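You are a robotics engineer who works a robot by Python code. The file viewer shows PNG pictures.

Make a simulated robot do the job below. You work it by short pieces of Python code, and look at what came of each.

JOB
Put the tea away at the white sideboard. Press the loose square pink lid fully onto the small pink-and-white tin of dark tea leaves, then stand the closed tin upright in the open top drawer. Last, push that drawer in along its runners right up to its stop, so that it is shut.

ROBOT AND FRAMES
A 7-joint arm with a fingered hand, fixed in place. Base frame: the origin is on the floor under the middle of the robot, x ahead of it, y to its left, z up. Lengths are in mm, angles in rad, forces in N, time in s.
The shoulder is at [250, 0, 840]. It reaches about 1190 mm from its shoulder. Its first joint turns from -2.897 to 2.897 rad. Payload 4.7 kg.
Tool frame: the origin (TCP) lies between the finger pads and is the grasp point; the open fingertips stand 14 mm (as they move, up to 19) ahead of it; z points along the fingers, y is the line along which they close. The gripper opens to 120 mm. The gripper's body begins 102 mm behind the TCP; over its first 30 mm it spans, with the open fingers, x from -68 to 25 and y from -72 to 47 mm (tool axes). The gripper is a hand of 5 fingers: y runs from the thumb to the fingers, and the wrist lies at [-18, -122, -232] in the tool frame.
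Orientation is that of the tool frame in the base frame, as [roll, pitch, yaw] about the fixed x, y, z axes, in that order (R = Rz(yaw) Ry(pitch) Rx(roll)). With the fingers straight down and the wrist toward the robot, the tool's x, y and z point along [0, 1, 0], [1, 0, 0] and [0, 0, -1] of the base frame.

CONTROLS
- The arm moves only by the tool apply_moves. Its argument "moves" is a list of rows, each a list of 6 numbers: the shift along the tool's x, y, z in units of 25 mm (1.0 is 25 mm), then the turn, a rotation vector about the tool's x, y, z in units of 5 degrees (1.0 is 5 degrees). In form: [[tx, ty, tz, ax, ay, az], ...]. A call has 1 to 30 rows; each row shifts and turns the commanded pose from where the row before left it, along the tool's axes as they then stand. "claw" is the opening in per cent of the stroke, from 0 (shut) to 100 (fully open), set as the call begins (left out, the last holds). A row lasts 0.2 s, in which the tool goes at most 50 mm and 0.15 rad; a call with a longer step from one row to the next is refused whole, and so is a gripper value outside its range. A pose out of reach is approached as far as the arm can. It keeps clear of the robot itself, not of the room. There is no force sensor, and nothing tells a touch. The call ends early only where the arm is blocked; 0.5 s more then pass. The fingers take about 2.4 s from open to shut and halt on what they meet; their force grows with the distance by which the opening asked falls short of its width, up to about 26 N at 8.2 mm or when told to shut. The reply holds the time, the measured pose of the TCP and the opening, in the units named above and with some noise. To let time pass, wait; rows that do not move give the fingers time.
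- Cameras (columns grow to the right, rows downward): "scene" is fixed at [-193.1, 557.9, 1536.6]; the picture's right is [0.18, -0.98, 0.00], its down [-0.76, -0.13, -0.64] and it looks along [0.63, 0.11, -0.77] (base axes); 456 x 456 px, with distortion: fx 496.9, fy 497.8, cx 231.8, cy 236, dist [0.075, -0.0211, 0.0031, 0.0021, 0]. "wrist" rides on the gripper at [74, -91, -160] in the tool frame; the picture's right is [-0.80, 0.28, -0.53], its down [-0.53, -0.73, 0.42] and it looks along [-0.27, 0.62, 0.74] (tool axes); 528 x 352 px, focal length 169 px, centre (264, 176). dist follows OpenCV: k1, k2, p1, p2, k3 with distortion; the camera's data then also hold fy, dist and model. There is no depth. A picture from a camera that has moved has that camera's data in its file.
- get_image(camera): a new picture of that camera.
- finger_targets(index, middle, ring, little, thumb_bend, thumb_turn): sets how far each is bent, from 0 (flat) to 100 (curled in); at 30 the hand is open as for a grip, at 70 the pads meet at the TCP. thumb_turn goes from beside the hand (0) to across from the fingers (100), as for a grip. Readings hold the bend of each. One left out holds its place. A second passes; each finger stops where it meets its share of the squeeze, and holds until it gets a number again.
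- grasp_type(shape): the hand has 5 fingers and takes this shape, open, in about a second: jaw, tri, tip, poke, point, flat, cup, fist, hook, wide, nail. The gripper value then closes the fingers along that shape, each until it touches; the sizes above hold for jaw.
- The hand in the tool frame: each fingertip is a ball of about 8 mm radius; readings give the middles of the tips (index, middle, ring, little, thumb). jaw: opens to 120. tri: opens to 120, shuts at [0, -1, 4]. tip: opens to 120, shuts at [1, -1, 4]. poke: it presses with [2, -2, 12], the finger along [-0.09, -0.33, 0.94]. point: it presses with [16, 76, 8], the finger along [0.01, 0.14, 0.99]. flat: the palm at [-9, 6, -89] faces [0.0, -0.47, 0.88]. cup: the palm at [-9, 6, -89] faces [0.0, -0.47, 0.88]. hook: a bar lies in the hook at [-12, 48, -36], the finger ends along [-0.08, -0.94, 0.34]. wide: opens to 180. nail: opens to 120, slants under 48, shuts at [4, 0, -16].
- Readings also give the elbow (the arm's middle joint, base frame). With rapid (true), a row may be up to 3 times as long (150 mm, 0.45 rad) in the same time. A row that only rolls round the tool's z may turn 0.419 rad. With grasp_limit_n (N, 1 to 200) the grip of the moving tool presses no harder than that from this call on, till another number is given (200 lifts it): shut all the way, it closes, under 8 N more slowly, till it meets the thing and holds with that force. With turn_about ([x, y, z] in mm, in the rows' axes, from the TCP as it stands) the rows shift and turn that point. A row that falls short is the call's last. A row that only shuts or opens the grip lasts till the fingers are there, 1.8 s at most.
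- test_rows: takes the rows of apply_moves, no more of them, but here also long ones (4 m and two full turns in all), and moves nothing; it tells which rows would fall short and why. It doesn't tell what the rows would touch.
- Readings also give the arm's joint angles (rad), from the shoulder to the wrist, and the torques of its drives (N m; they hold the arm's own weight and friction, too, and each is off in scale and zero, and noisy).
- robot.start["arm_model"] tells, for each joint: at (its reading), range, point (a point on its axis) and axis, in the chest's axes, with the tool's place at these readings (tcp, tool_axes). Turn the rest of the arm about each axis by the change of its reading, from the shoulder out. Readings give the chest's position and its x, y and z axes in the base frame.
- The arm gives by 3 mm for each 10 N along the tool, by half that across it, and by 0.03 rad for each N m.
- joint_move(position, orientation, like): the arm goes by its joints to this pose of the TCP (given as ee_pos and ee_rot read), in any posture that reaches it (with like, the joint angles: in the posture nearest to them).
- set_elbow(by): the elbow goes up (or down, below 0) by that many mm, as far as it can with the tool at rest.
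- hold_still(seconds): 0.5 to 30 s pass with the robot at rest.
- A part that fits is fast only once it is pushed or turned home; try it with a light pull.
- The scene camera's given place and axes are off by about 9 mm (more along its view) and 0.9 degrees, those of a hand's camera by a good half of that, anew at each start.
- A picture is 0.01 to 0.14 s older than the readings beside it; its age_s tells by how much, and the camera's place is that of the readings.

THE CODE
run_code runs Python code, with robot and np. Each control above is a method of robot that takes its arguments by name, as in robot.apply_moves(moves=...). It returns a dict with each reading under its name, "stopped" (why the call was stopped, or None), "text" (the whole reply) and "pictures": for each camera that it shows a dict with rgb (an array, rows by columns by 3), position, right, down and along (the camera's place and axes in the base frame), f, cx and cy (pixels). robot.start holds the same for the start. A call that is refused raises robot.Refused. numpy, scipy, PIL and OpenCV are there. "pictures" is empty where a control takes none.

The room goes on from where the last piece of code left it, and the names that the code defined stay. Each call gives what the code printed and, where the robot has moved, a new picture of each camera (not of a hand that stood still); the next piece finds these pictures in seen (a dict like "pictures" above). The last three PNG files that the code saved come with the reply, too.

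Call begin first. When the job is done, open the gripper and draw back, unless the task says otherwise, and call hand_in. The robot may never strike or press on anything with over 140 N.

Request:
begin()

```text
The code runs in /workdir/runs/start0.
time: 0.0
ee_pos: [368.3, 513.9, 1117.2]
ee_rot: [-3.141, 0.001, 1.571]
finger_gap: 119.6
shape: jaw
bend: [30.0, 30.0, 30.0, 30.0, 30.0, 97.0]
fingertips: [[6.5, 67.2, 3.9], [-12.7, 68.3, 4.8], [-33.3, 68.5, -0.4], [-50.5, 66.4, -21.8], [0.2, -68.8, 2.8]]
joint angles: [-1.578, 0.002, 0.08, 1.527, -0.646, 1.546, 1.599]
joint torques: [-0.4, -18.74, -23.63, -11.76, -1.2, -0.11, -0.05]
elbow: [251.5, 62.1, 1321.9]
chest position: [249.7, -0.2, 839.7]
chest axes: [[1.0, 0.0, -0.0001], [0.0, 1.0, -0.0001], [0.0001, 0.0001, 1.0]]
at 0 s; pictures: scene, wrist
```

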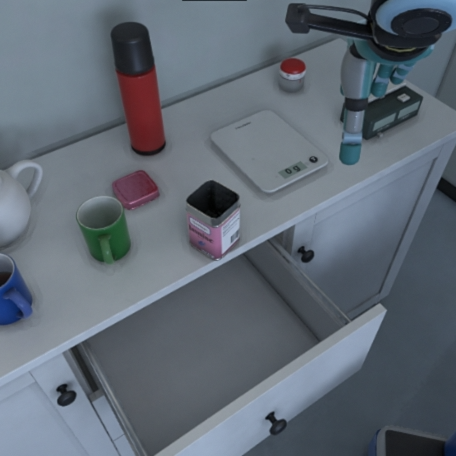

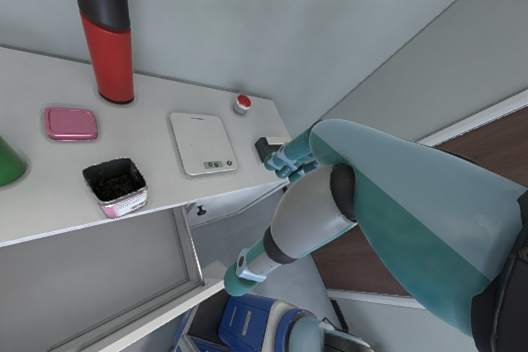

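```python
import numpy as np, cv2
from PIL import Image
s=robot.start
for k,v in s.items():
    if k=='pictures':
        for c,p in v.items():
            print(c,{kk:(vv if kk!='rgb' else vv.shape) for kk,vv in p.items()})
    elif k!='text': print(k,v)
def save(im,name,k=2,box=None):
    if box is not None:
        im=im[box[1]:box[3],box[0]:box[2]]
    Image.fromarray(np.asarray(im,dtype=np.uint8)).resize((int(im.shape[1]*k),int(im.shape[0]*k)),Image.BICUBIC).save(name)
save(s['pictures']['scene']['rgb'],'scene.png',2.5)
save(s['pictures']['wrist']['rgb'],'wrist.png',2.5)
```

```text
stopped None
time 0.0
ee_pos [368.3, 513.9, 1117.2]
ee_rot [-3.141, 0.001, 1.571]
finger_gap 119.6
shape jaw
bend [30.0, 30.0, 30.0, 30.0, 30.0, 97.0]
fingertips [[6.5, 67.2, 3.9], [-12.7, 68.3, 4.8], [-33.3, 68.5, -0.4], [-50.5, 66.4, -21.8], [0.2, -68.8, 2.8]]
joint angles [-1.578, 0.002, 0.08, 1.527, -0.646, 1.546, 1.599]
joint torques [-0.4, -18.74, -23.63, -11.76, -1.2, -0.11, -0.05]
elbow [251.5, 62.1, 1321.9]
chest position [249.7, -0.2, 839.7]
chest axes [[1.0, 0.0, -0.0001], [0.0, 1.0, -0.0001], [0.0001, 0.0001, 1.0]]
scene {'position': array([-193.1,  557.9, 1536.6]), 'right': array([ 0.1752, -0.9845,  0.    ]), 'down': array([-0.758 , -0.1349, -0.6381]), 'along': array([ 0.6282,  0.1118, -0.77  ]), 'f': 496.9, 'cx': 231.8, 'cy': 236.0, 'fy': 497.8, 'dist': array([ 0.075 , -0.0211,  0.0031,  0.0021,  0.    ]), 'model': 'radial', 'age_s': 0.084, 'rgb': (456, 456, 3)}
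wrist {'position': array([ 278.9,  588.9, 1277.8]), 'right': array([ 0.2784, -0.8037,  0.5259]), 'down': array([-0.7326, -0.5318, -0.4249]), 'along': array([ 0.6212, -0.267 , -0.7368]), 'f': 168.8, 'cx': 264.0, 'cy': 176.0, 'age_s': 0.087, 'rgb': (352, 528, 3)}
arm_model {'at': [-1.57865, 0.00087, 0.07941, 1.52699, -0.64595, 1.54636, 1.5989], 'range': [[-2.86234, 2.86234], [-1.46608, 2.05949], [-0.45379, 1.65806], [0.03491, 2.56563], [-2.86234, 2.86234], [-2.00713, 2.00713], [-3.00197, 3.00197]], 'point': [[-0.1, -0.1, -159.9], [-0.1, -0.1, 0.1], [-0.1, 0.1, 243.9], [-0.6, 62.0, 483.5], [-1.7, 201.8, 520.9], [-4.0, 495.7, 510.2], [38.2, 495.7, 454.3]], 'axis': [[0.0001, 0.0001, -1.0], [-1.0, -0.0078, -0.0001], [-1.0, -0.0078, -0.0001], [-1.0, -0.0078, -0.0001], [-0.0078, 0.9993, -0.0365], [-0.7983, -0.0282, -0.6016], [0.6018, 0.0, -0.7986]], 'slides': [False, False, False, False, False, False, False], 'tcp': [118.5, 513.5, 277.9], 'tool_axes': [[0.0, 1.0, 0.0], [1.0, 0.0, 0.0], [0.0, 0.0, -1.0]]}
at 0 s; pictures: scene.png, wrist.png
```

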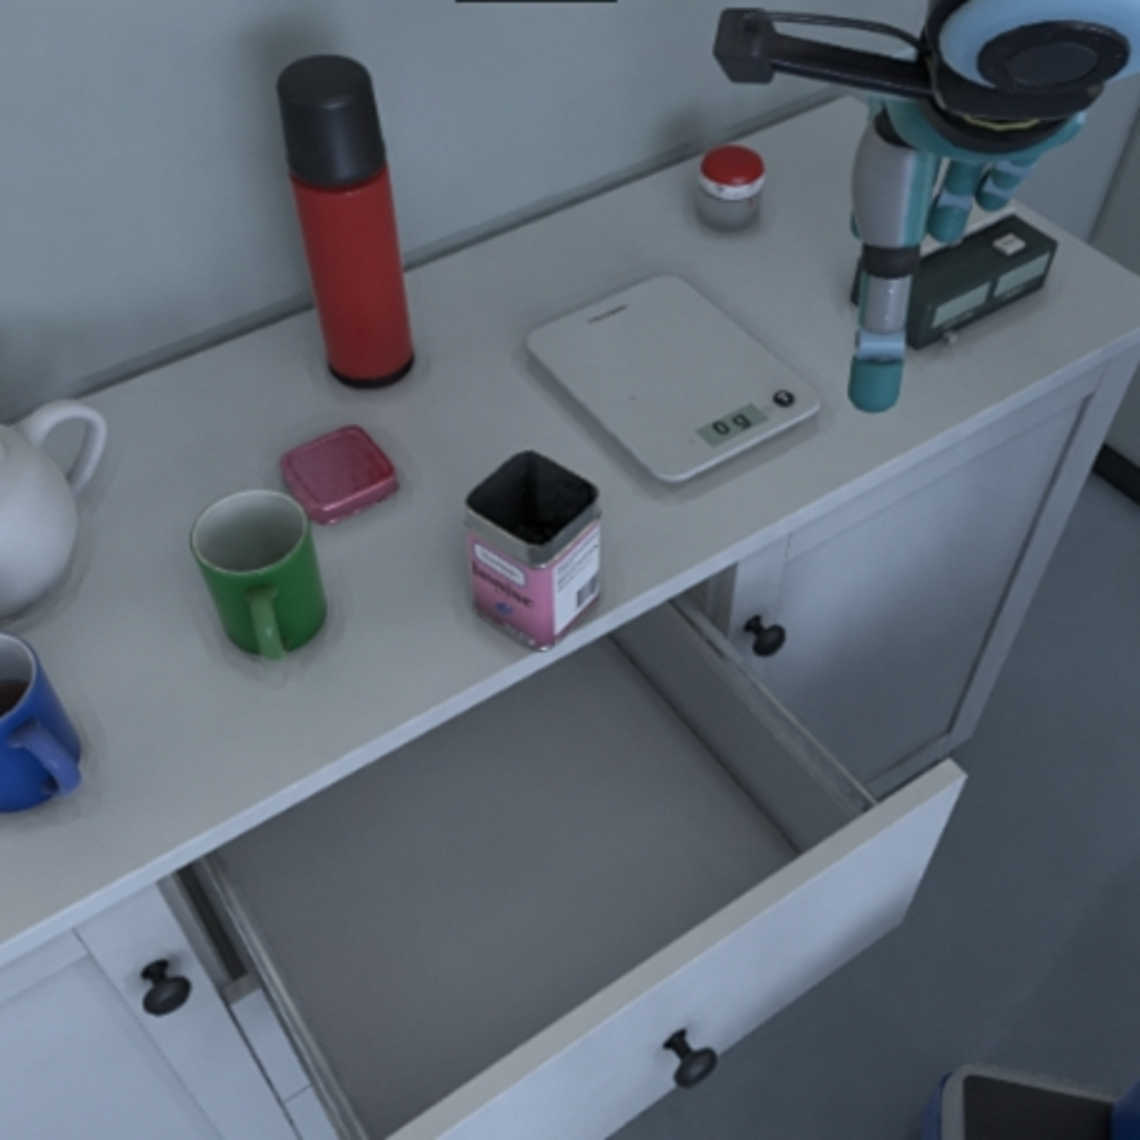

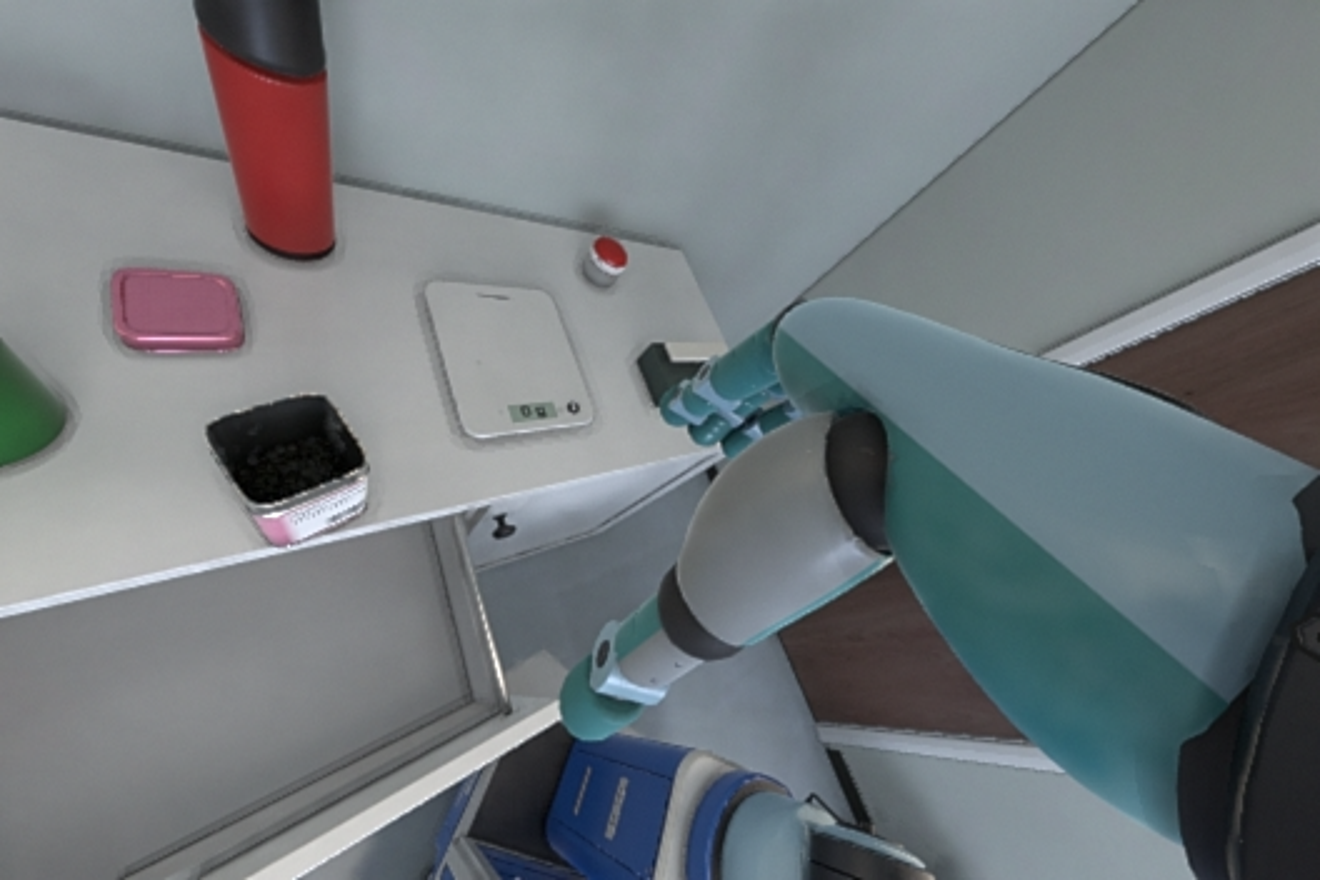

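```python
from scipy.spatial.transform import Rotation as Rot
def camR(p):
    R=np.stack([p['right'],p['down'],p['along']],1).astype(float)
    U,_,Vt=np.linalg.svd(R); return U@Vt
def camK(p): return np.array([[p['f'],0,p['cx']],[0,p.get('fy',p['f']),p['cy']],[0,0,1.]])
def ray(p,uv):
    d=np.array(p.get('dist',np.zeros(5)),float)
    n=cv2.undistortPoints(np.array([[uv]],float),camK(p),d)[0,0]
    v=camR(p)@np.array([n[0],n[1],1.]); return np.array(p['position'],float),v/np.linalg.norm(v)
def proj(p,X):
    X=np.atleast_2d(np.array(X,float))
    Xc=(X-np.array(p['position']))@camR(p)
    d=np.array(p.get('dist',np.zeros(5)),float)
    return cv2.projectPoints(Xc,np.zeros(3),np.zeros(3),camK(p),d)[0][:,0]
def tri(obs):
    A=np.zeros((3,3));b=np.zeros(3);rs=[]
    for p,uv in obs:
        o,v=ray(p,uv);M=np.eye(3)-np.outer(v,v);A+=M;b+=M@o;rs.append((o,M))
    X=np.linalg.solve(A,b)
    return X,[round(float(np.linalg.norm(M@(X-o))),1) for o,M in rs]
def onz(p,uv,z):
    o,v=ray(p,uv);return o+v*(z-o[2])/v[2]
S0=s['pictures']['scene'];W0=s['pictures']['wrist']
np.set_printoptions(precision=1,suppress=True)
def f(uv,k=2.5): return (np.array(uv)+.5)/k-.5
pairs={'tin far':((529,452),(322,395)),'tin right':((598,490),(367,468)),'tin near':((543,546),(255,510)),'tin left':((467,500),(207,428)),
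'tin bot':((543,648),(283,546)),'lid c':((338,466),(178,303)),'scale far l':((530,340),(428,285)),'scale near l':((672,480),(470,436)),'scale btn':((784,398),(573,407)),'jar top':((732,163),(610,252)),
'knob r':((768,638),(503,532)),'drawer corner':((797,850),(470,700)),'tablecorner':((848,95),(682,250))}
for k,(a,b) in pairs.items():
    print(k,*tri([(S0,f(a)),(W0,f(b))]))
```

```text
tin far [421.7 712.4 934.6] [10.5, 10.5]
tin right [393.5 658.7 931.3] [9.2, 9.2]
tin near [337.8 687.3 932.6] [11.3, 11.3]
tin left [366.9 742.  936.1] [8.7, 8.7]
tin bot [344.5 691.6 810.4] [10.9, 10.9]
lid c [467.5 874.9 848.7] [8.3, 8.3]
scale far l [608.5 749.6 880. ] [9.6, 9.6]
scale near l [506.9 621.9 834.9] [13.7, 13.7]
scale btn [635.8 541.9 814.8] [14.4, 14.4]
jar top [ 530.   598.1 1103.7] [11.0, 11.0]
knob r [496.7 525.8 659.1] [13.9, 13.9]
drawer corner [301.9 472.  647.7] [0.6, 0.6]
tablecorner [2516.3  433.7   78.6] [0.7, 0.7]
at 0 s; pictures: none, as the robot has not moved
```

```python
for z in (810,830,850):
    print('z',z)
    for k,a in {'front edge L':(0,945),'front edge R':(1140,328),'back L':(80,395),'back R':(848,95),'thermos base':(370,360),'lid':(338,480),'tin near bot':(543,648),'green mug':(275,615),'scale':(672,375)}.items():
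        print('  ',k,onz(S0,f(a),z))
    for k,a in {'W front L':(0,607),'W front R':(720,447),'W back L':(0,118),'W back R':(682,250),'lid':(178,310),'thermos':(292,238),'tin bot':(283,546)}.items():
        print('  ',k,onz(W0,f(a),z))
def pose(r):
    return np.array(r['ee_pos'],float),Rot.from_euler('xyz',r['ee_rot']).as_matrix()
P,R=pose(s)
for t in s['fingertips']:
    X=P+R@np.array(t);print(X,proj(S0,X)*2.5,proj(W0,X)*2.5)
```

```text
z 810
   front edge L [ 65.2 961.1 810. ]
   front edge R [791.9 220.6 810. ]
   back L [ 540.5 1127.7  810. ]
   back R [1157.8  496.   810. ]
   thermos base [630.6 895.7 810. ]
   lid [480.9 879.3 810. ]
   tin near bot [341.5 680.7 810. ]
   green mug [337.  883.4 810. ]
   scale [657.9 626.9 810. ]
   W front L [250.9 800.6 810. ]
   W front R [732.8 317.9 810. ]
   W back L [ 561.2 1118.4  810. ]
   W back R [1151.1  528.4  810. ]
   lid [484.2 905.7 810. ]
   thermos [623.  914.6 810. ]
   tin bot [346.3 702.8 810. ]
z 830
   front edge L [ 58.1 950.  830. ]
   front edge R [764.8 229.9 830. ]
   back L [ 520.3 1112.   830. ]
   back R [1120.6  497.7  830. ]
   thermos base [607.9 886.4 830. ]
   lid [462.3 870.5 830. ]
   tin near bot [326.8 677.3 830. ]
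   green mug [322.4 874.4 830. ]
   scale [634.5 625.  830. ]
   W front L [252.1 791.6 830. ]
   W front R [713.4 329.5 830. ]
   W back L [ 549.2 1095.7  830. ]
   W back R [1113.8  530.9  830. ]
   lid [475.4 892.1 830. ]
   thermos [608.3 900.7 830. ]
   tin bot [343.4 697.9 830. ]
z 850
   front edge L [ 51.  938.9 850. ]
   front edge R [737.7 239.2 850. ]
   back L [ 500.1 1096.3  850. ]
   back R [1083.4  499.4  850. ]
   thermos base [585.2 877.1 850. ]
   lid [443.8 861.6 850. ]
   tin near bot [312.1 674.  850. ]
   green mug [307.8 865.5 850. ]
   scale [611.  623.1 850. ]
   W front L [253.3 782.5 850. ]
   W front R [694.  341.1 850. ]
   W back L [ 537.1 1073.1  850. ]
   W back R [1076.6  533.5  850. ]
   lid [466.7 878.6 850. ]
   thermos [593.6 886.7 850. ]
   tin bot [340.5 693.1 850. ]
[ 435.5  520.4 1113.3] [[836.7 238.1]] [[681.6 425.1]]
[ 436.6  501.2 1112.4] [[870.7 241.5]] [[707.5 442.4]]
[ 436.8  480.6 1117.6] [[909.5 236.9]] [[740.5 457.2]]
[ 434.7  463.4 1139. ] [[949.9 208.3]] [[789.2 460.9]]
[ 299.5  514.1 1114.4] [[836.3 395.4]] [[604.7 699.3]]
at 0 s; pictures: none, as the robot has not moved
```

```python
import pickle,time
CP,CR=pose(s)
CR=Rot.from_euler('xyz',[np.pi,0,np.pi/2]).as_matrix()
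LAST=s
def Rdown(yaw_deg):
    a=np.radians(yaw_deg);y=np.array([np.cos(a),np.sin(a),0]);z=np.array([0,0,-1.]);return np.stack([np.cross(y,z),y,z],1)
def mkrows(P0,R0,P1,R1,step=25,astep=0.1,n=None):
    P1=np.array(P1,float)
    rv=Rot.from_matrix(R0.T@R1).as_rotvec()
    if n is None: n=max(1,int(np.ceil(max(np.linalg.norm(P1-P0)/step,np.linalg.norm(rv)/astep)-1e-9)))
    rows=[];R=R0.copy();dR=Rot.from_rotvec(rv/n).as_matrix()
    for i in range(n):
        rows.append([float(v) for v in list(R.T@((P1-P0)/n)/25)+list(np.degrees(rv/n)/5)]);R=R@dR
    return rows
def rep(r):
    P,R=pose(r)
    print('t',r['time'],'P',P,'dP',P-CP,'dR deg',np.round(np.degrees(Rot.from_matrix(R@CR.T).as_rotvec()),2).tolist(),'gap',r['finger_gap'],'stop',r['stopped'])
def goto(P1,R1=None,step=25,astep=0.1,settle=1,quiet=False,**kw):
    global CP,CR,LAST
    if R1 is None:R1=CR
    rows=mkrows(CP,CR,P1,R1,step,astep)+[[0]*6]*settle
    for i in range(0,len(rows),30):
        r=robot.apply_moves(moves=rows[i:i+30],**kw);LAST=r
        if r['stopped']:
            print('STOPPED',r['text']);CP,CR=pose(r);return r
    CP=np.array(P1,float);CR=R1.copy()
    if not quiet: rep(r)
    return r
def test(P1,R1=None):
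    if R1 is None:R1=CR
    r=robot.test_rows(moves=mkrows(CP,CR,P1,R1,n=10));print(r['text'])
V=[]
def snap(name=None,k=2.5,scene=False):
    r=robot.get_image(camera='wrist');p=dict(r['pictures']['wrist'])
    rr=r if 'ee_pos' in r else LAST
    p['P'],p['R']=pose(rr);p['tips']=np.array(rr['fingertips']);p['CP']=CP.copy();p['CR']=CR.copy()
    if scene: p['S']=robot.get_image(camera='scene')['pictures']['scene']
    V.append(p)
    if name: save(p['rgb'],name,k)
    print('view',len(V)-1,p['position'])
    return p
p=dict(W0);p['P'],p['R']=pose(s);p['tips']=np.array(s['fingertips']);p['S']=S0;p['CP']=CP.copy();p['CR']=CR.copy();V.append(p)
test([330,680,1117],Rdown(0))
test([330,680,1117],Rdown(45))
test([470,880,850],Rdown(-45))
test([470,880,850],Rdown(45))
r=robot.get_image(camera='wrist');print(r.keys(),r['text'])
```

```text
every row is in reach
fingertips at the last pose, as now bent (base frame): [[399.0, 687.0, 1114.0], [399.0, 667.0, 1113.0], [400.0, 647.0, 1118.0], [398.0, 629.0, 1140.0], [262.0, 680.0, 1115.0]]
every row is in reach
fingertips at the last pose, as now bent (base frame): [[373.0, 733.0, 1114.0], [388.0, 719.0, 1113.0], [402.0, 705.0, 1118.0], [414.0, 691.0, 1140.0], [282.0, 631.0, 1115.0]]
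would fall short: row 9, 10 (row 9: joint 6 at its end (1 is at the shoulder); short by 39.0 mm and 0.07 rad; no clear posture reaches the last pose from here)
fingertips at the last pose, as now bent (base frame): [[523.0, 837.0, 847.0], [509.0, 822.0, 846.0], [496.0, 808.0, 851.0], [482.0, 796.0, 873.0], [421.0, 929.0, 848.0]]
every row is in reach
fingertips at the last pose, as now bent (base frame): [[513.0, 933.0, 847.0], [528.0, 919.0, 846.0], [542.0, 905.0, 851.0], [554.0, 891.0, 873.0], [421.0, 831.0, 848.0]]
dict_keys(['stopped', 'text', 'taken', 'pictures']) taken
at 0 s; pictures: scene, wrist
```

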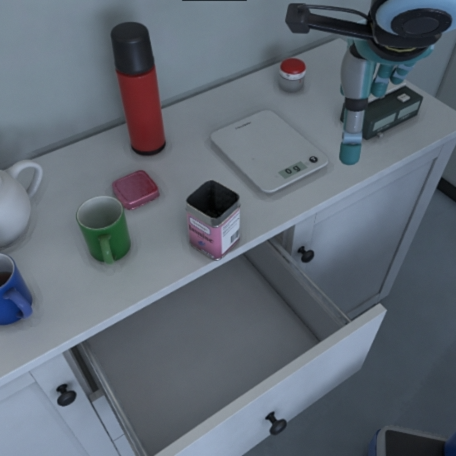

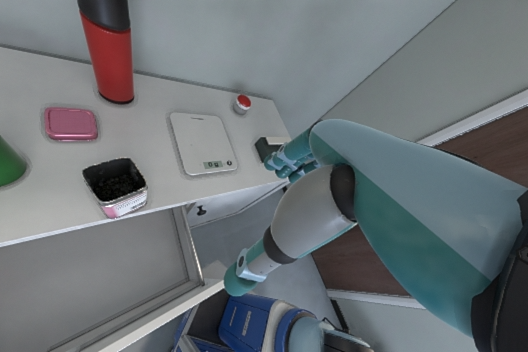

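```python
r=goto([330,640,1080],Rdown(25),settle=3);print(r['joint angles'],r['elbow']);snap('a.png',scene=True)
r=goto([340,740,1040],Rdown(50),settle=3);print(r['joint angles'],r['elbow']);snap('b.png',scene=True)
```

```text
t 2.0 P [ 330.2  639.5 1079.9] dP [ 0.2 -0.5 -0.1] dR deg [-0.12, -0.02, -0.01] gap 119.6 stop None
[-1.613, 0.152, 0.098, 1.405, -0.621, 1.269, 1.297] [243.7, 137.8, 1305.7]
view 1 [ 217.5  669.7 1240.6]
t 3.7 P [ 341.2  738.9 1040.5] dP [ 1.2 -1.1  0.5] dR deg [0.05, 0.11, 0.03] gap 119.6 stop None
[-1.531, 0.281, 0.108, 1.307, -0.464, 0.96, 0.831] [259.3, 199.1, 1281.1]
view 2 [ 227.7  718.5 1199.1]
at 4 s; pictures: scene, wrist, a.png, b.png
```

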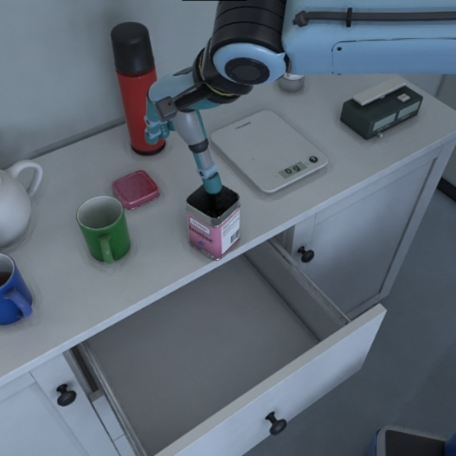

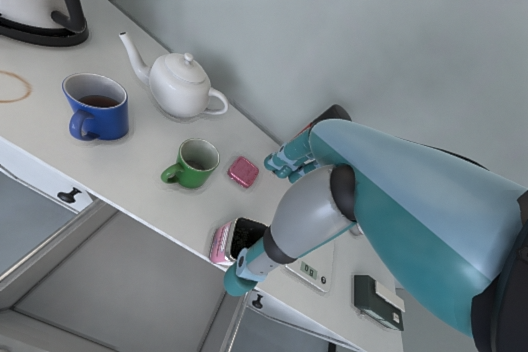

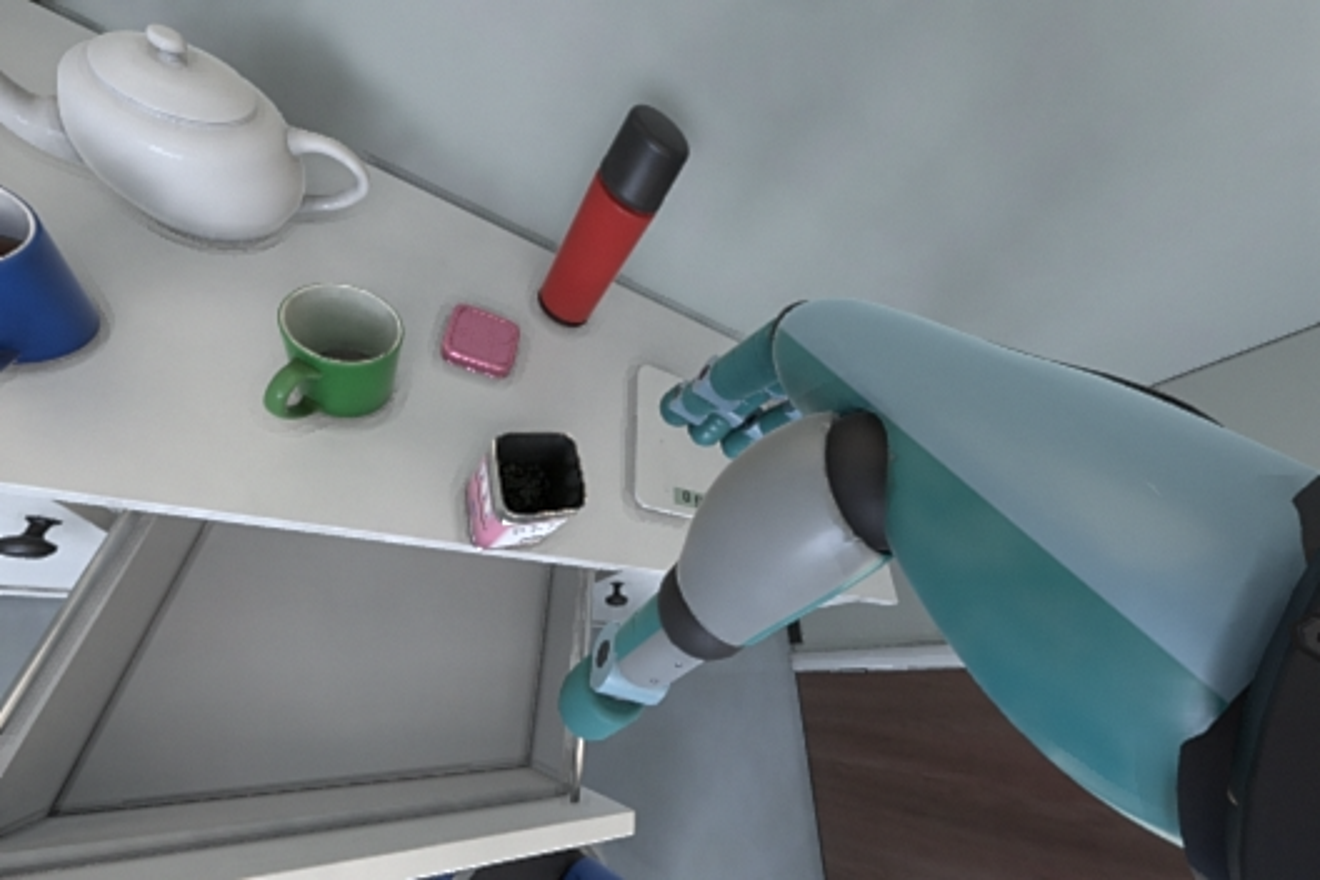

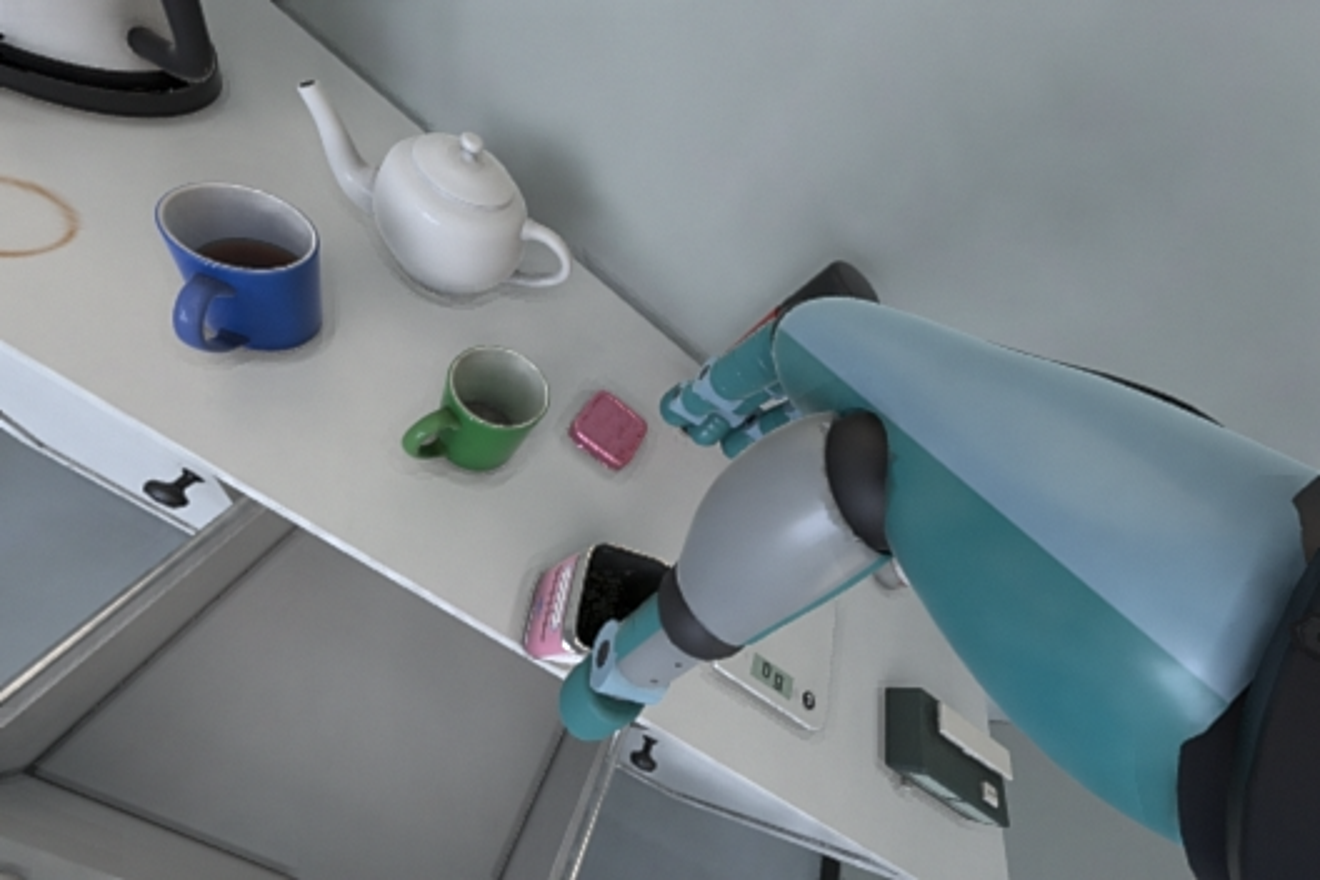

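```python
r=goto([420,760,1020],Rdown(5),settle=3);print(r['joint angles'],r['elbow']);snap('a.png',scene=True)
r=goto([440,630,1010],Rdown(0),settle=3);print(r['joint angles'],r['elbow']);snap('b.png',scene=True)
r=goto([430,640,1010],Rdown(75),settle=3);print(r['joint angles'],r['elbow']);snap('c.png',scene=True)
```

```text
t 6.0 P [ 421.8  760.7 1020.7] dP [1.8 0.7 0.7] dR deg [0.07, -0.09, 0.11] gap 119.6 stop None
[-1.503, 0.545, 0.056, 1.005, -0.644, 1.447, 1.466] [268.9, 301.1, 1226.9]
view 3 [ 325.1  827.3 1181. ]
t 7.9 P [ 439.8  629.7 1011.3] dP [-0.2 -0.3  1.3] dR deg [0.23, 0.21, 0.3] gap 119.6 stop None
[-1.459, 0.213, 0.171, 1.388, -0.658, 1.339, 1.602] [271.1, 178.1, 1288.8]
view 4 [ 351.1  704.9 1170.6]
t 11.4 P [ 430.2  639.2 1010.2] dP [ 0.2 -0.8  0.2] dR deg [0.1, -0.2, 0.24] gap 119.6 stop None
[-1.26, 0.056, 0.187, 1.585, 0.045, 0.67, -0.08] [283.5, 112.2, 1309.5]
view 5 [ 335.8  572.3 1169.6]
at 11 s; pictures: scene, wrist, a.png, b.png, c.png
```

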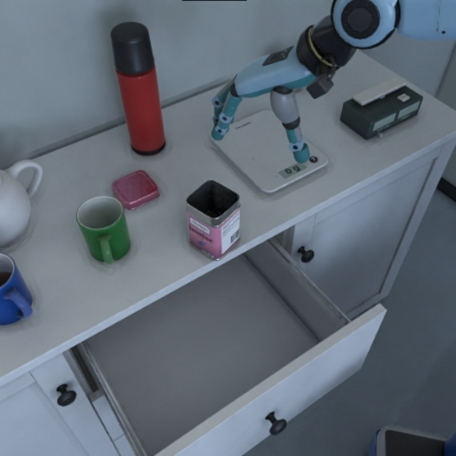

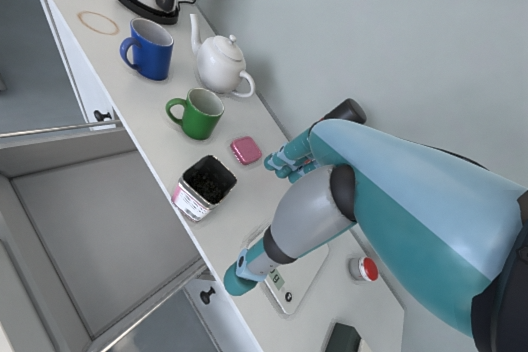

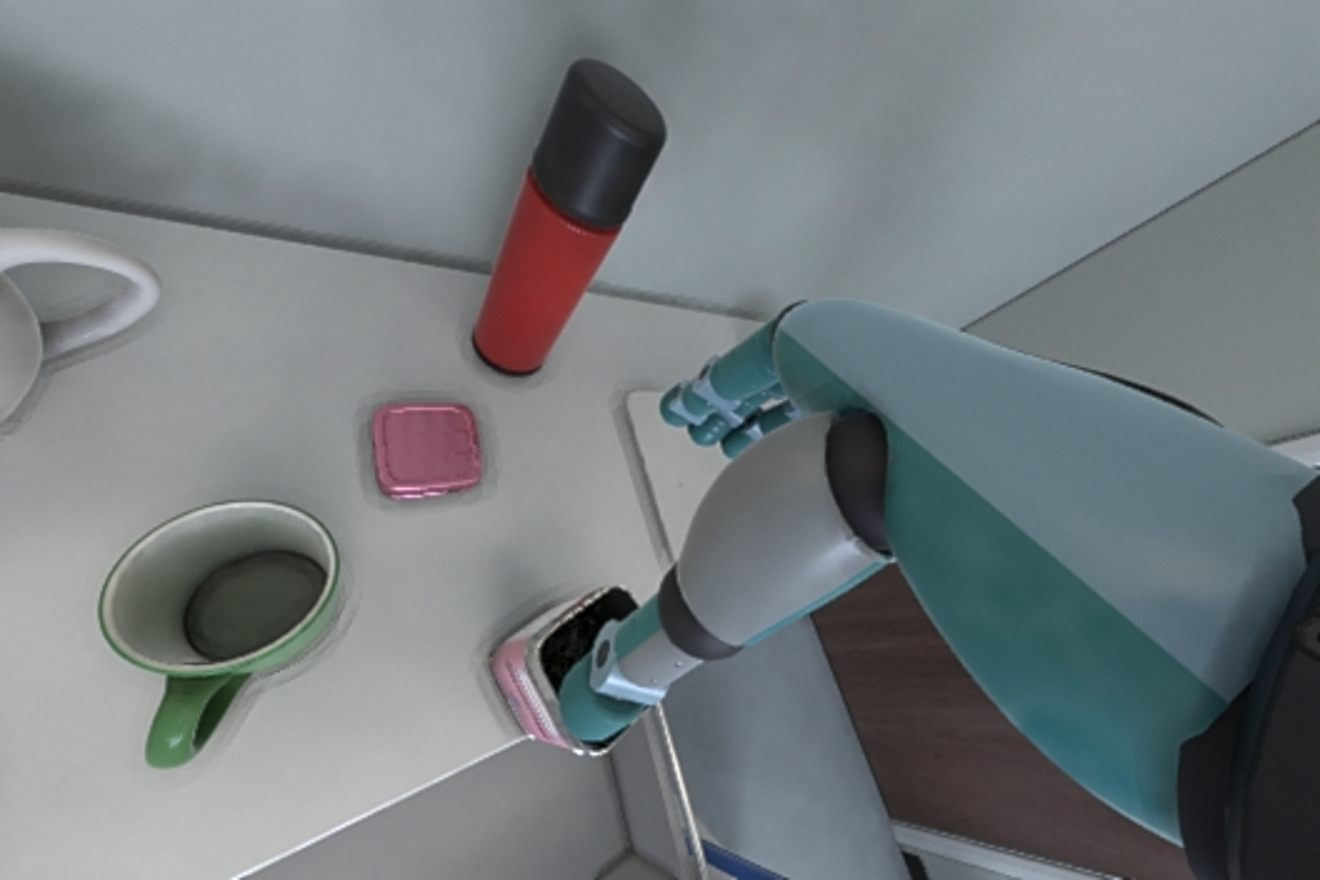

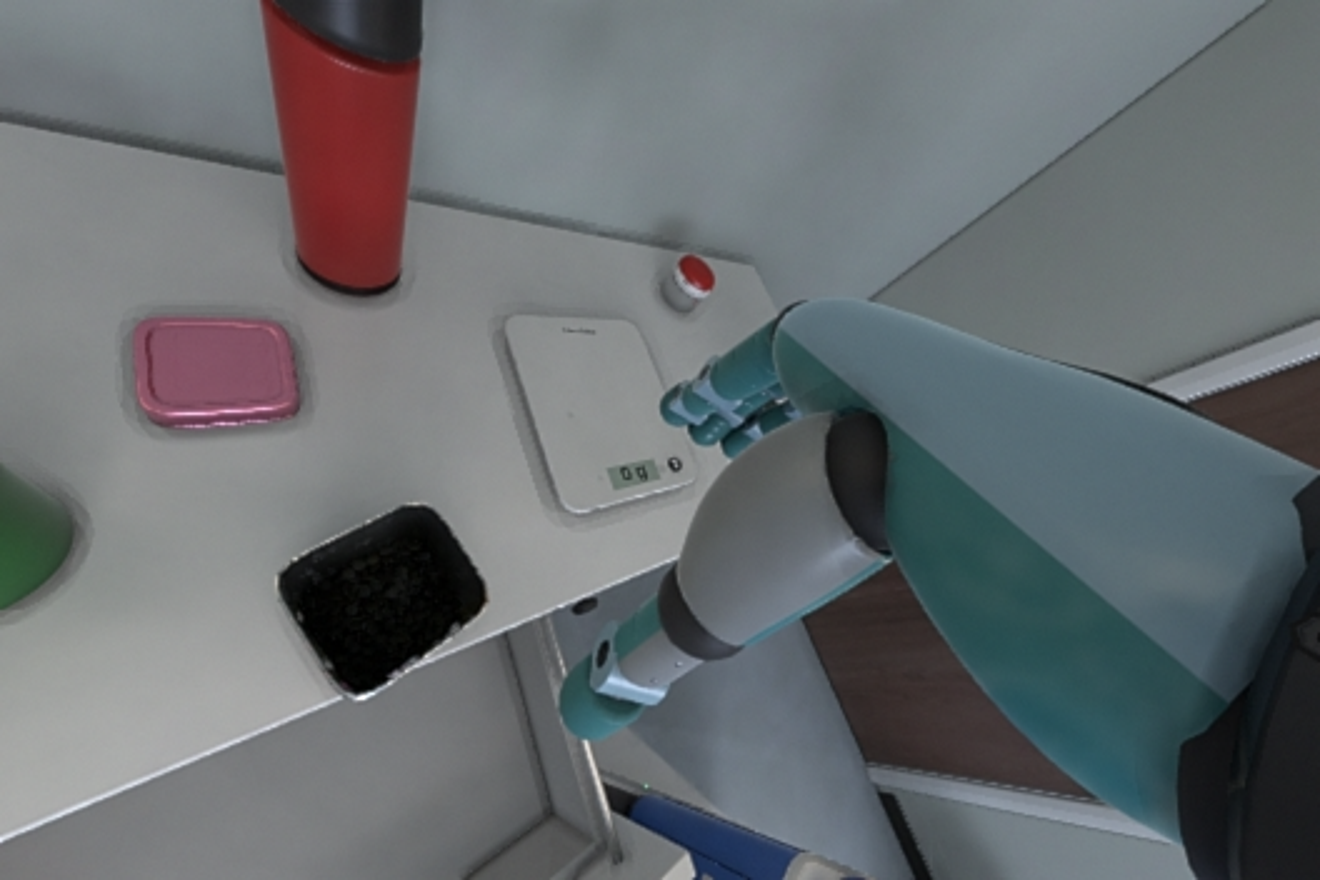

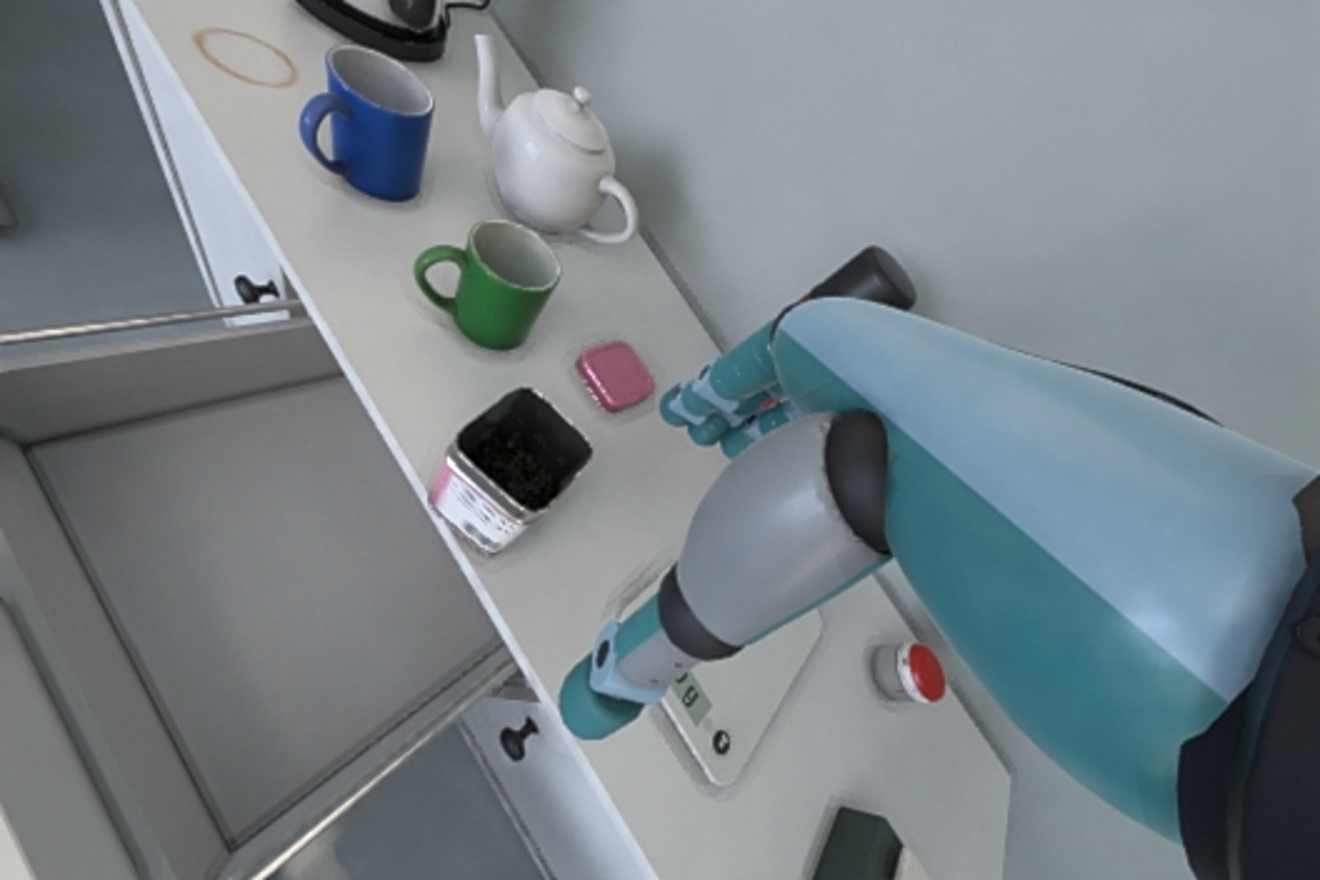

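```python
from scipy.optimize import least_squares
obs={
'btn':{'S':(784,398),0:(573,407),2:(809,700),4:(675,464),5:(722,742)},
'jar':{'S':(732,163),0:(610,252),4:(696,273),5:(927,671)},
'tknob':{1:(166,41),2:(471,144),5:(581,96)},
'lid':{'S':(338,466),0:(178,303),1:(483,338),2:(610,428),3:(425,445),4:(213,365),5:(618,374)},
'dFR':{0:(472,700),1:(530,765),3:(630,850),4:(551,815),5:(232,848)},
'dFL':{1:(52,812),2:(30,772),5:(25,447)},
'tcorner':{'S':(848,95),0:(682,250),4:(754,265),5:(1010,773)},
'speck':{'S':(632,397),0:(478,362),3:(681,485),4:(571,414)},
'knobR':{'S':(769,641),0:(503,533),1:(616,600),2:(643,761),5:(512,744)},
'knobL':{'S':(167,996),1:(25,547),2:(165,494),5:(245,290)},
'thermos':{'S':(325,80),1:(662,132),3:(618,100),5:(895,275)},
'mug':{'S':(250,530),1:(340,322),2:(498,386),5:(515,256)},
'dfront':{'S':(967,775),1:(634,812),4:(690,850)},
}
del obs['dfront']
# nominal mount
Ms=[];ts=[]
for v in V:
    Ms.append(v['R'].T@camR(v));ts.append(v['R'].T@(v['position']-v['P']))
print(np.array(ts));M0=Rot.from_matrix(np.array(Ms)).mean().as_matrix();t0=np.mean(ts,0)
print([np.round(np.degrees(Rot.from_matrix(M0.T@m).magnitude()),2) for m in Ms])
def setcam(p,pos,R):
    q=dict(p);q['position']=pos;q['right'],q['down'],q['along']=R[:,0],R[:,1],R[:,2];return q
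def wc(v,c,dv=None):
    Rc=camR(v);pos=np.array(v['position'],float)
    if dv is not None:
        Rc=Rot.from_rotvec(dv[3:]).as_matrix()@Rc;pos=pos+dv[:3]
    return setcam(v,pos+Rc@c[:3],Rc@Rot.from_rotvec(c[3:6]).as_matrix())
def sc(c,S=None): return wc(S if S is not None else S0,c)
names=list(obs)
X0=np.array([tri([((S0 if k=='S' else V[k]),f(uv)) for k,uv in obs[n].items()])[0] for n in names])
tipobs={0:(679,404),1:(707,428),4:(598,702)}
def res(x):
    cw,cs=x[:6],x[6:12];X=x[12:].reshape(-1,3);out=[]
    cams={i:wc(v,cw) for i,v in enumerate(V[:6])};cams['S']=sc(cs)
    for n,Xi in zip(names,X):
        for k,uv in obs[n].items(): out+=list((proj(cams[k],Xi)[0]-f(uv))/0.7)
    out+=list(cw[:3]/4)+list(cw[3:]/0.008)+list(cs[:3]/8)+list(cs[3:]/0.014)
    return np.array(out)
o=least_squares(res,np.r_[np.zeros(12),X0.ravel()],loss='soft_l1',x_scale='jac')
CW,CS=o.x[:6],o.x[6:12]
print(CW[:3],np.degrees(CW[3:]).round(2).tolist(),CS[:3],np.degrees(CS[3:]).round(2).tolist(),np.sqrt(np.mean(o.fun**2)))
cov=np.linalg.inv(o.jac.T@o.jac);sd=np.sqrt(np.diag(cov));print(sd[:3],np.degrees(sd[3:6]))
for i,n in enumerate(names):print(n,o.x[12+3*i:15+3*i],sd[12+3*i:15+3*i])
for t in V[0]['tips']:
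    X=V[0]['P']+V[0]['R']@t;print(proj(sc(CS),X)*2.5+.75,proj(wc(V[0],CW),X)*2.5+.75)
```

```text
[[  74.9  -89.5 -160.6]
 [  74.7  -89.5 -160.8]
 [  74.2  -88.6 -158.4]
 [  75.1  -90.1 -160.4]
 [  76.3  -88.9 -158.7]
 [  73.8  -88.3 -159.9]]
[np.float64(0.11), np.float64(0.14), np.float64(0.15), np.float64(0.12), np.float64(0.11), np.float64(0.05)]
[6.8 0.6 1.6] [-0.25, 0.03, -0.38] [-4.1 -7.5 11.6] [-0.32, -0.73, -0.57] 0.7675690600698586
[3.3 2.4 3.7] [0.2 0.2 0.2]
btn [625.2 549.7 825.6] [3.6 1.7 6.4]
jar [910.4 629.5 857.2] [15.8  2.6 10.5]
tknob [ 338.1 1108.1  952.9] [2.8 5.4 5.8]
lid [481.8 895.3 819.2] [2.2 2.3 6.2]
dFR [303.1 447.6 583.2] [1.7 2.3 8.4]
dFL [ 24.2 728.1 590.3] [3.6 2.2 9. ]
tcorner [1142.4  526.5  810.2] [21.9  4.  11.7]
speck [606.5 674.1 822.6] [3.4 1.6 6.3]
knobR [493.1 530.6 664.2] [2.6 1.5 7.3]
knobL [102.7 921.9 659.2] [2.  2.8 8. ]
thermos [ 626.6  911.  1066.5] [3.8 2.6 5.2]
mug [336.5 896.9 901. ] [1.9 2.3 5.8]
[[870.  240.4]] [[670.1 422.8]]
[[904.8 244.1]] [[696.4 440.5]]
[[944.9 239.6]] [[729.6 455.6]]
[[987.2 210.7]] [[778.  459.7]]
[[869.3 402.6]] [[584.2 698. ]]
at 11 s; pictures: none, as the robot has not moved
```

```python
np.set_printoptions(precision=2,suppress=True)
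ims=[]
for i in range(5):
    r=robot.apply_moves(moves=[[0]*6]);p=robot.get_image(camera='wrist')['pictures']['wrist'];ims.append(p['rgb'].astype(float))
    print(r['time'],r['ee_pos'],r['ee_rot'],p['position'],np.round(p['along'],4).tolist(),list(r['pictures']), r['fingertips'][0])
    if r['pictures'].get('wrist') is not None: print('   ',r['pictures']['wrist']['position'])
print(np.std(ims,0).mean())
print(r['text'])
```

```text
11.7 [430.2, 639.1, 1010.2] [3.139, 0.003, 2.884] [ 335.8  572.3 1169.7] [0.4189, 0.5334, -0.7348] [] [6.5, 67.2, 3.9]
12.0 [430.2, 639.1, 1010.3] [3.139, 0.003, 2.884] [ 335.8  572.3 1169.7] [0.419, 0.5334, -0.7348] [] [6.5, 67.2, 3.9]
12.3 [430.2, 639.1, 1010.2] [3.139, 0.004, 2.881] [ 335.8  572.3 1169.7] [0.419, 0.5333, -0.7348] [] [6.5, 67.2, 3.9]
12.6 [430.2, 639.1, 1010.3] [3.139, 0.004, 2.881] [ 335.8  572.3 1169.7] [0.419, 0.5333, -0.7348] [] [6.5, 67.2, 3.9]
12.9 [430.2, 639.1, 1010.2] [3.139, 0.004, 2.881] [ 335.8  572.3 1169.7] [0.419, 0.5333, -0.7348] [] [6.5, 67.2, 3.9]
6.007541519107476
time: 12.9
ee_pos: [430.2, 639.1, 1010.2]
ee_rot: [3.139, 0.004, 2.881]
finger_gap: 119.6
shape: jaw
bend: [30.0, 30.0, 30.0, 30.0, 30.0, 97.0]
fingertips: [[6.5, 67.2, 3.9], [-12.7, 68.3, 4.8], [-33.3, 68.5, -0.4], [-50.5, 66.4, -21.8], [0.2, -68.8, 2.8]]
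joint angles: [-1.26, 0.056, 0.187, 1.585, 0.045, 0.67, -0.079]
joint torques: [-0.38, -23.4, -28.62, -12.96, 0.01, -1.12, -0.09]
elbow: [285.0, 107.3, 1310.4]
joints allow a turn about the tool's z of: [2.269, -2.094]
chest position: [249.7, -0.2, 839.7]
chest axes: [[1.0, 0.0, -0.0001], [0.0, 1.0, -0.0001], [0.0001, 0.0001, 1.0]]
at 13 s; pictures: scene, wrist
```

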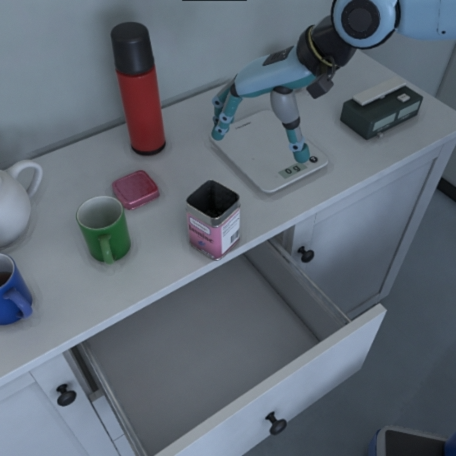

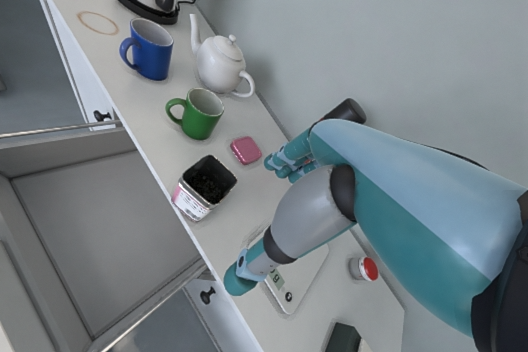

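```python
def grab(cam,n=4):
    ps=[robot.get_image(camera=cam)['pictures'][cam] for i in range(n)]
    p=dict(ps[-1]);p['rgb']=np.mean([q['rgb'].astype(float) for q in ps],0);return p
def snap(name=None,k=2.5,scene=True,n=4):
    p=grab('wrist',n);rr=LAST
    p['P'],p['R']=pose(rr);p['tips']=np.array(rr['fingertips']);p['CP']=CP.copy();p['CR']=CR.copy()
    if scene: p['S']=grab('scene',n)
    V.append(p)
    if name: save(p['rgb'],name,k)
    print('view',len(V)-1,p['position'])
    return p
def tilt(R,ax,deg):
    v=np.zeros(3);v['xyz'.index(ax)]=np.radians(deg);return R@Rot.from_rotvec(v).as_matrix()
V[5]['rgb']=np.mean(ims,0)
print([round(float(i.mean()),1) for i in ims])
r=goto([470,620,1000],Rdown(110),settle=3);print(r['joint angles'],r['elbow']);snap('a.png')
r=goto([330,600,1220],Rdown(35),settle=3);print(r['joint angles'],r['elbow']);snap('b.png')
r=goto([280,600,1000],tilt(Rdown(35),'x',-15),settle=3);print(r['joint angles'],r['elbow'],CR);snap('c.png')
```

```text
[119.3, 125.9, 131.2, 130.3, 137.2]
t 15.0 P [469.  619.5 999.2] dP [-1.  -0.5 -0.8] dR deg [0.09, -0.15, 0.09] gap 119.6 stop None
[-1.072, 0.129, 0.208, 1.484, 0.588, 0.948, -1.108] [322.7, 133.9, 1296.5]
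view 6 [ 432.5  510.7 1159.7]
t 18.5 P [ 331.3  600.2 1221.9] dP [1.3 0.2 1.9] dR deg [-0.01, -0.19, -0.27] gap 119.6 stop None
[-1.588, 0.12, 0.005, 1.225, -0.532, 1.417, 0.963] [248.5, 99.6, 1318.0]
view 7 [ 215.7  610.6 1381.2]
t 21.2 P [279.5 600.3 999.9] dP [-0.5  0.3 -0.1] dR deg [0.19, -0.07, 0.13] gap 119.6 stop None
[-1.787, -0.044, 0.232, 1.768, -1.012, 1.033, 1.663] [233.0, 74.7, 1315.3] [[-0.57  0.79  0.21]
 [ 0.82  0.55  0.15]
 [ 0.    0.26 -0.97]]
view 8 [ 133.   586.9 1129.8]
at 21 s; pictures: scene, wrist, a.png, b.png, c.png
```

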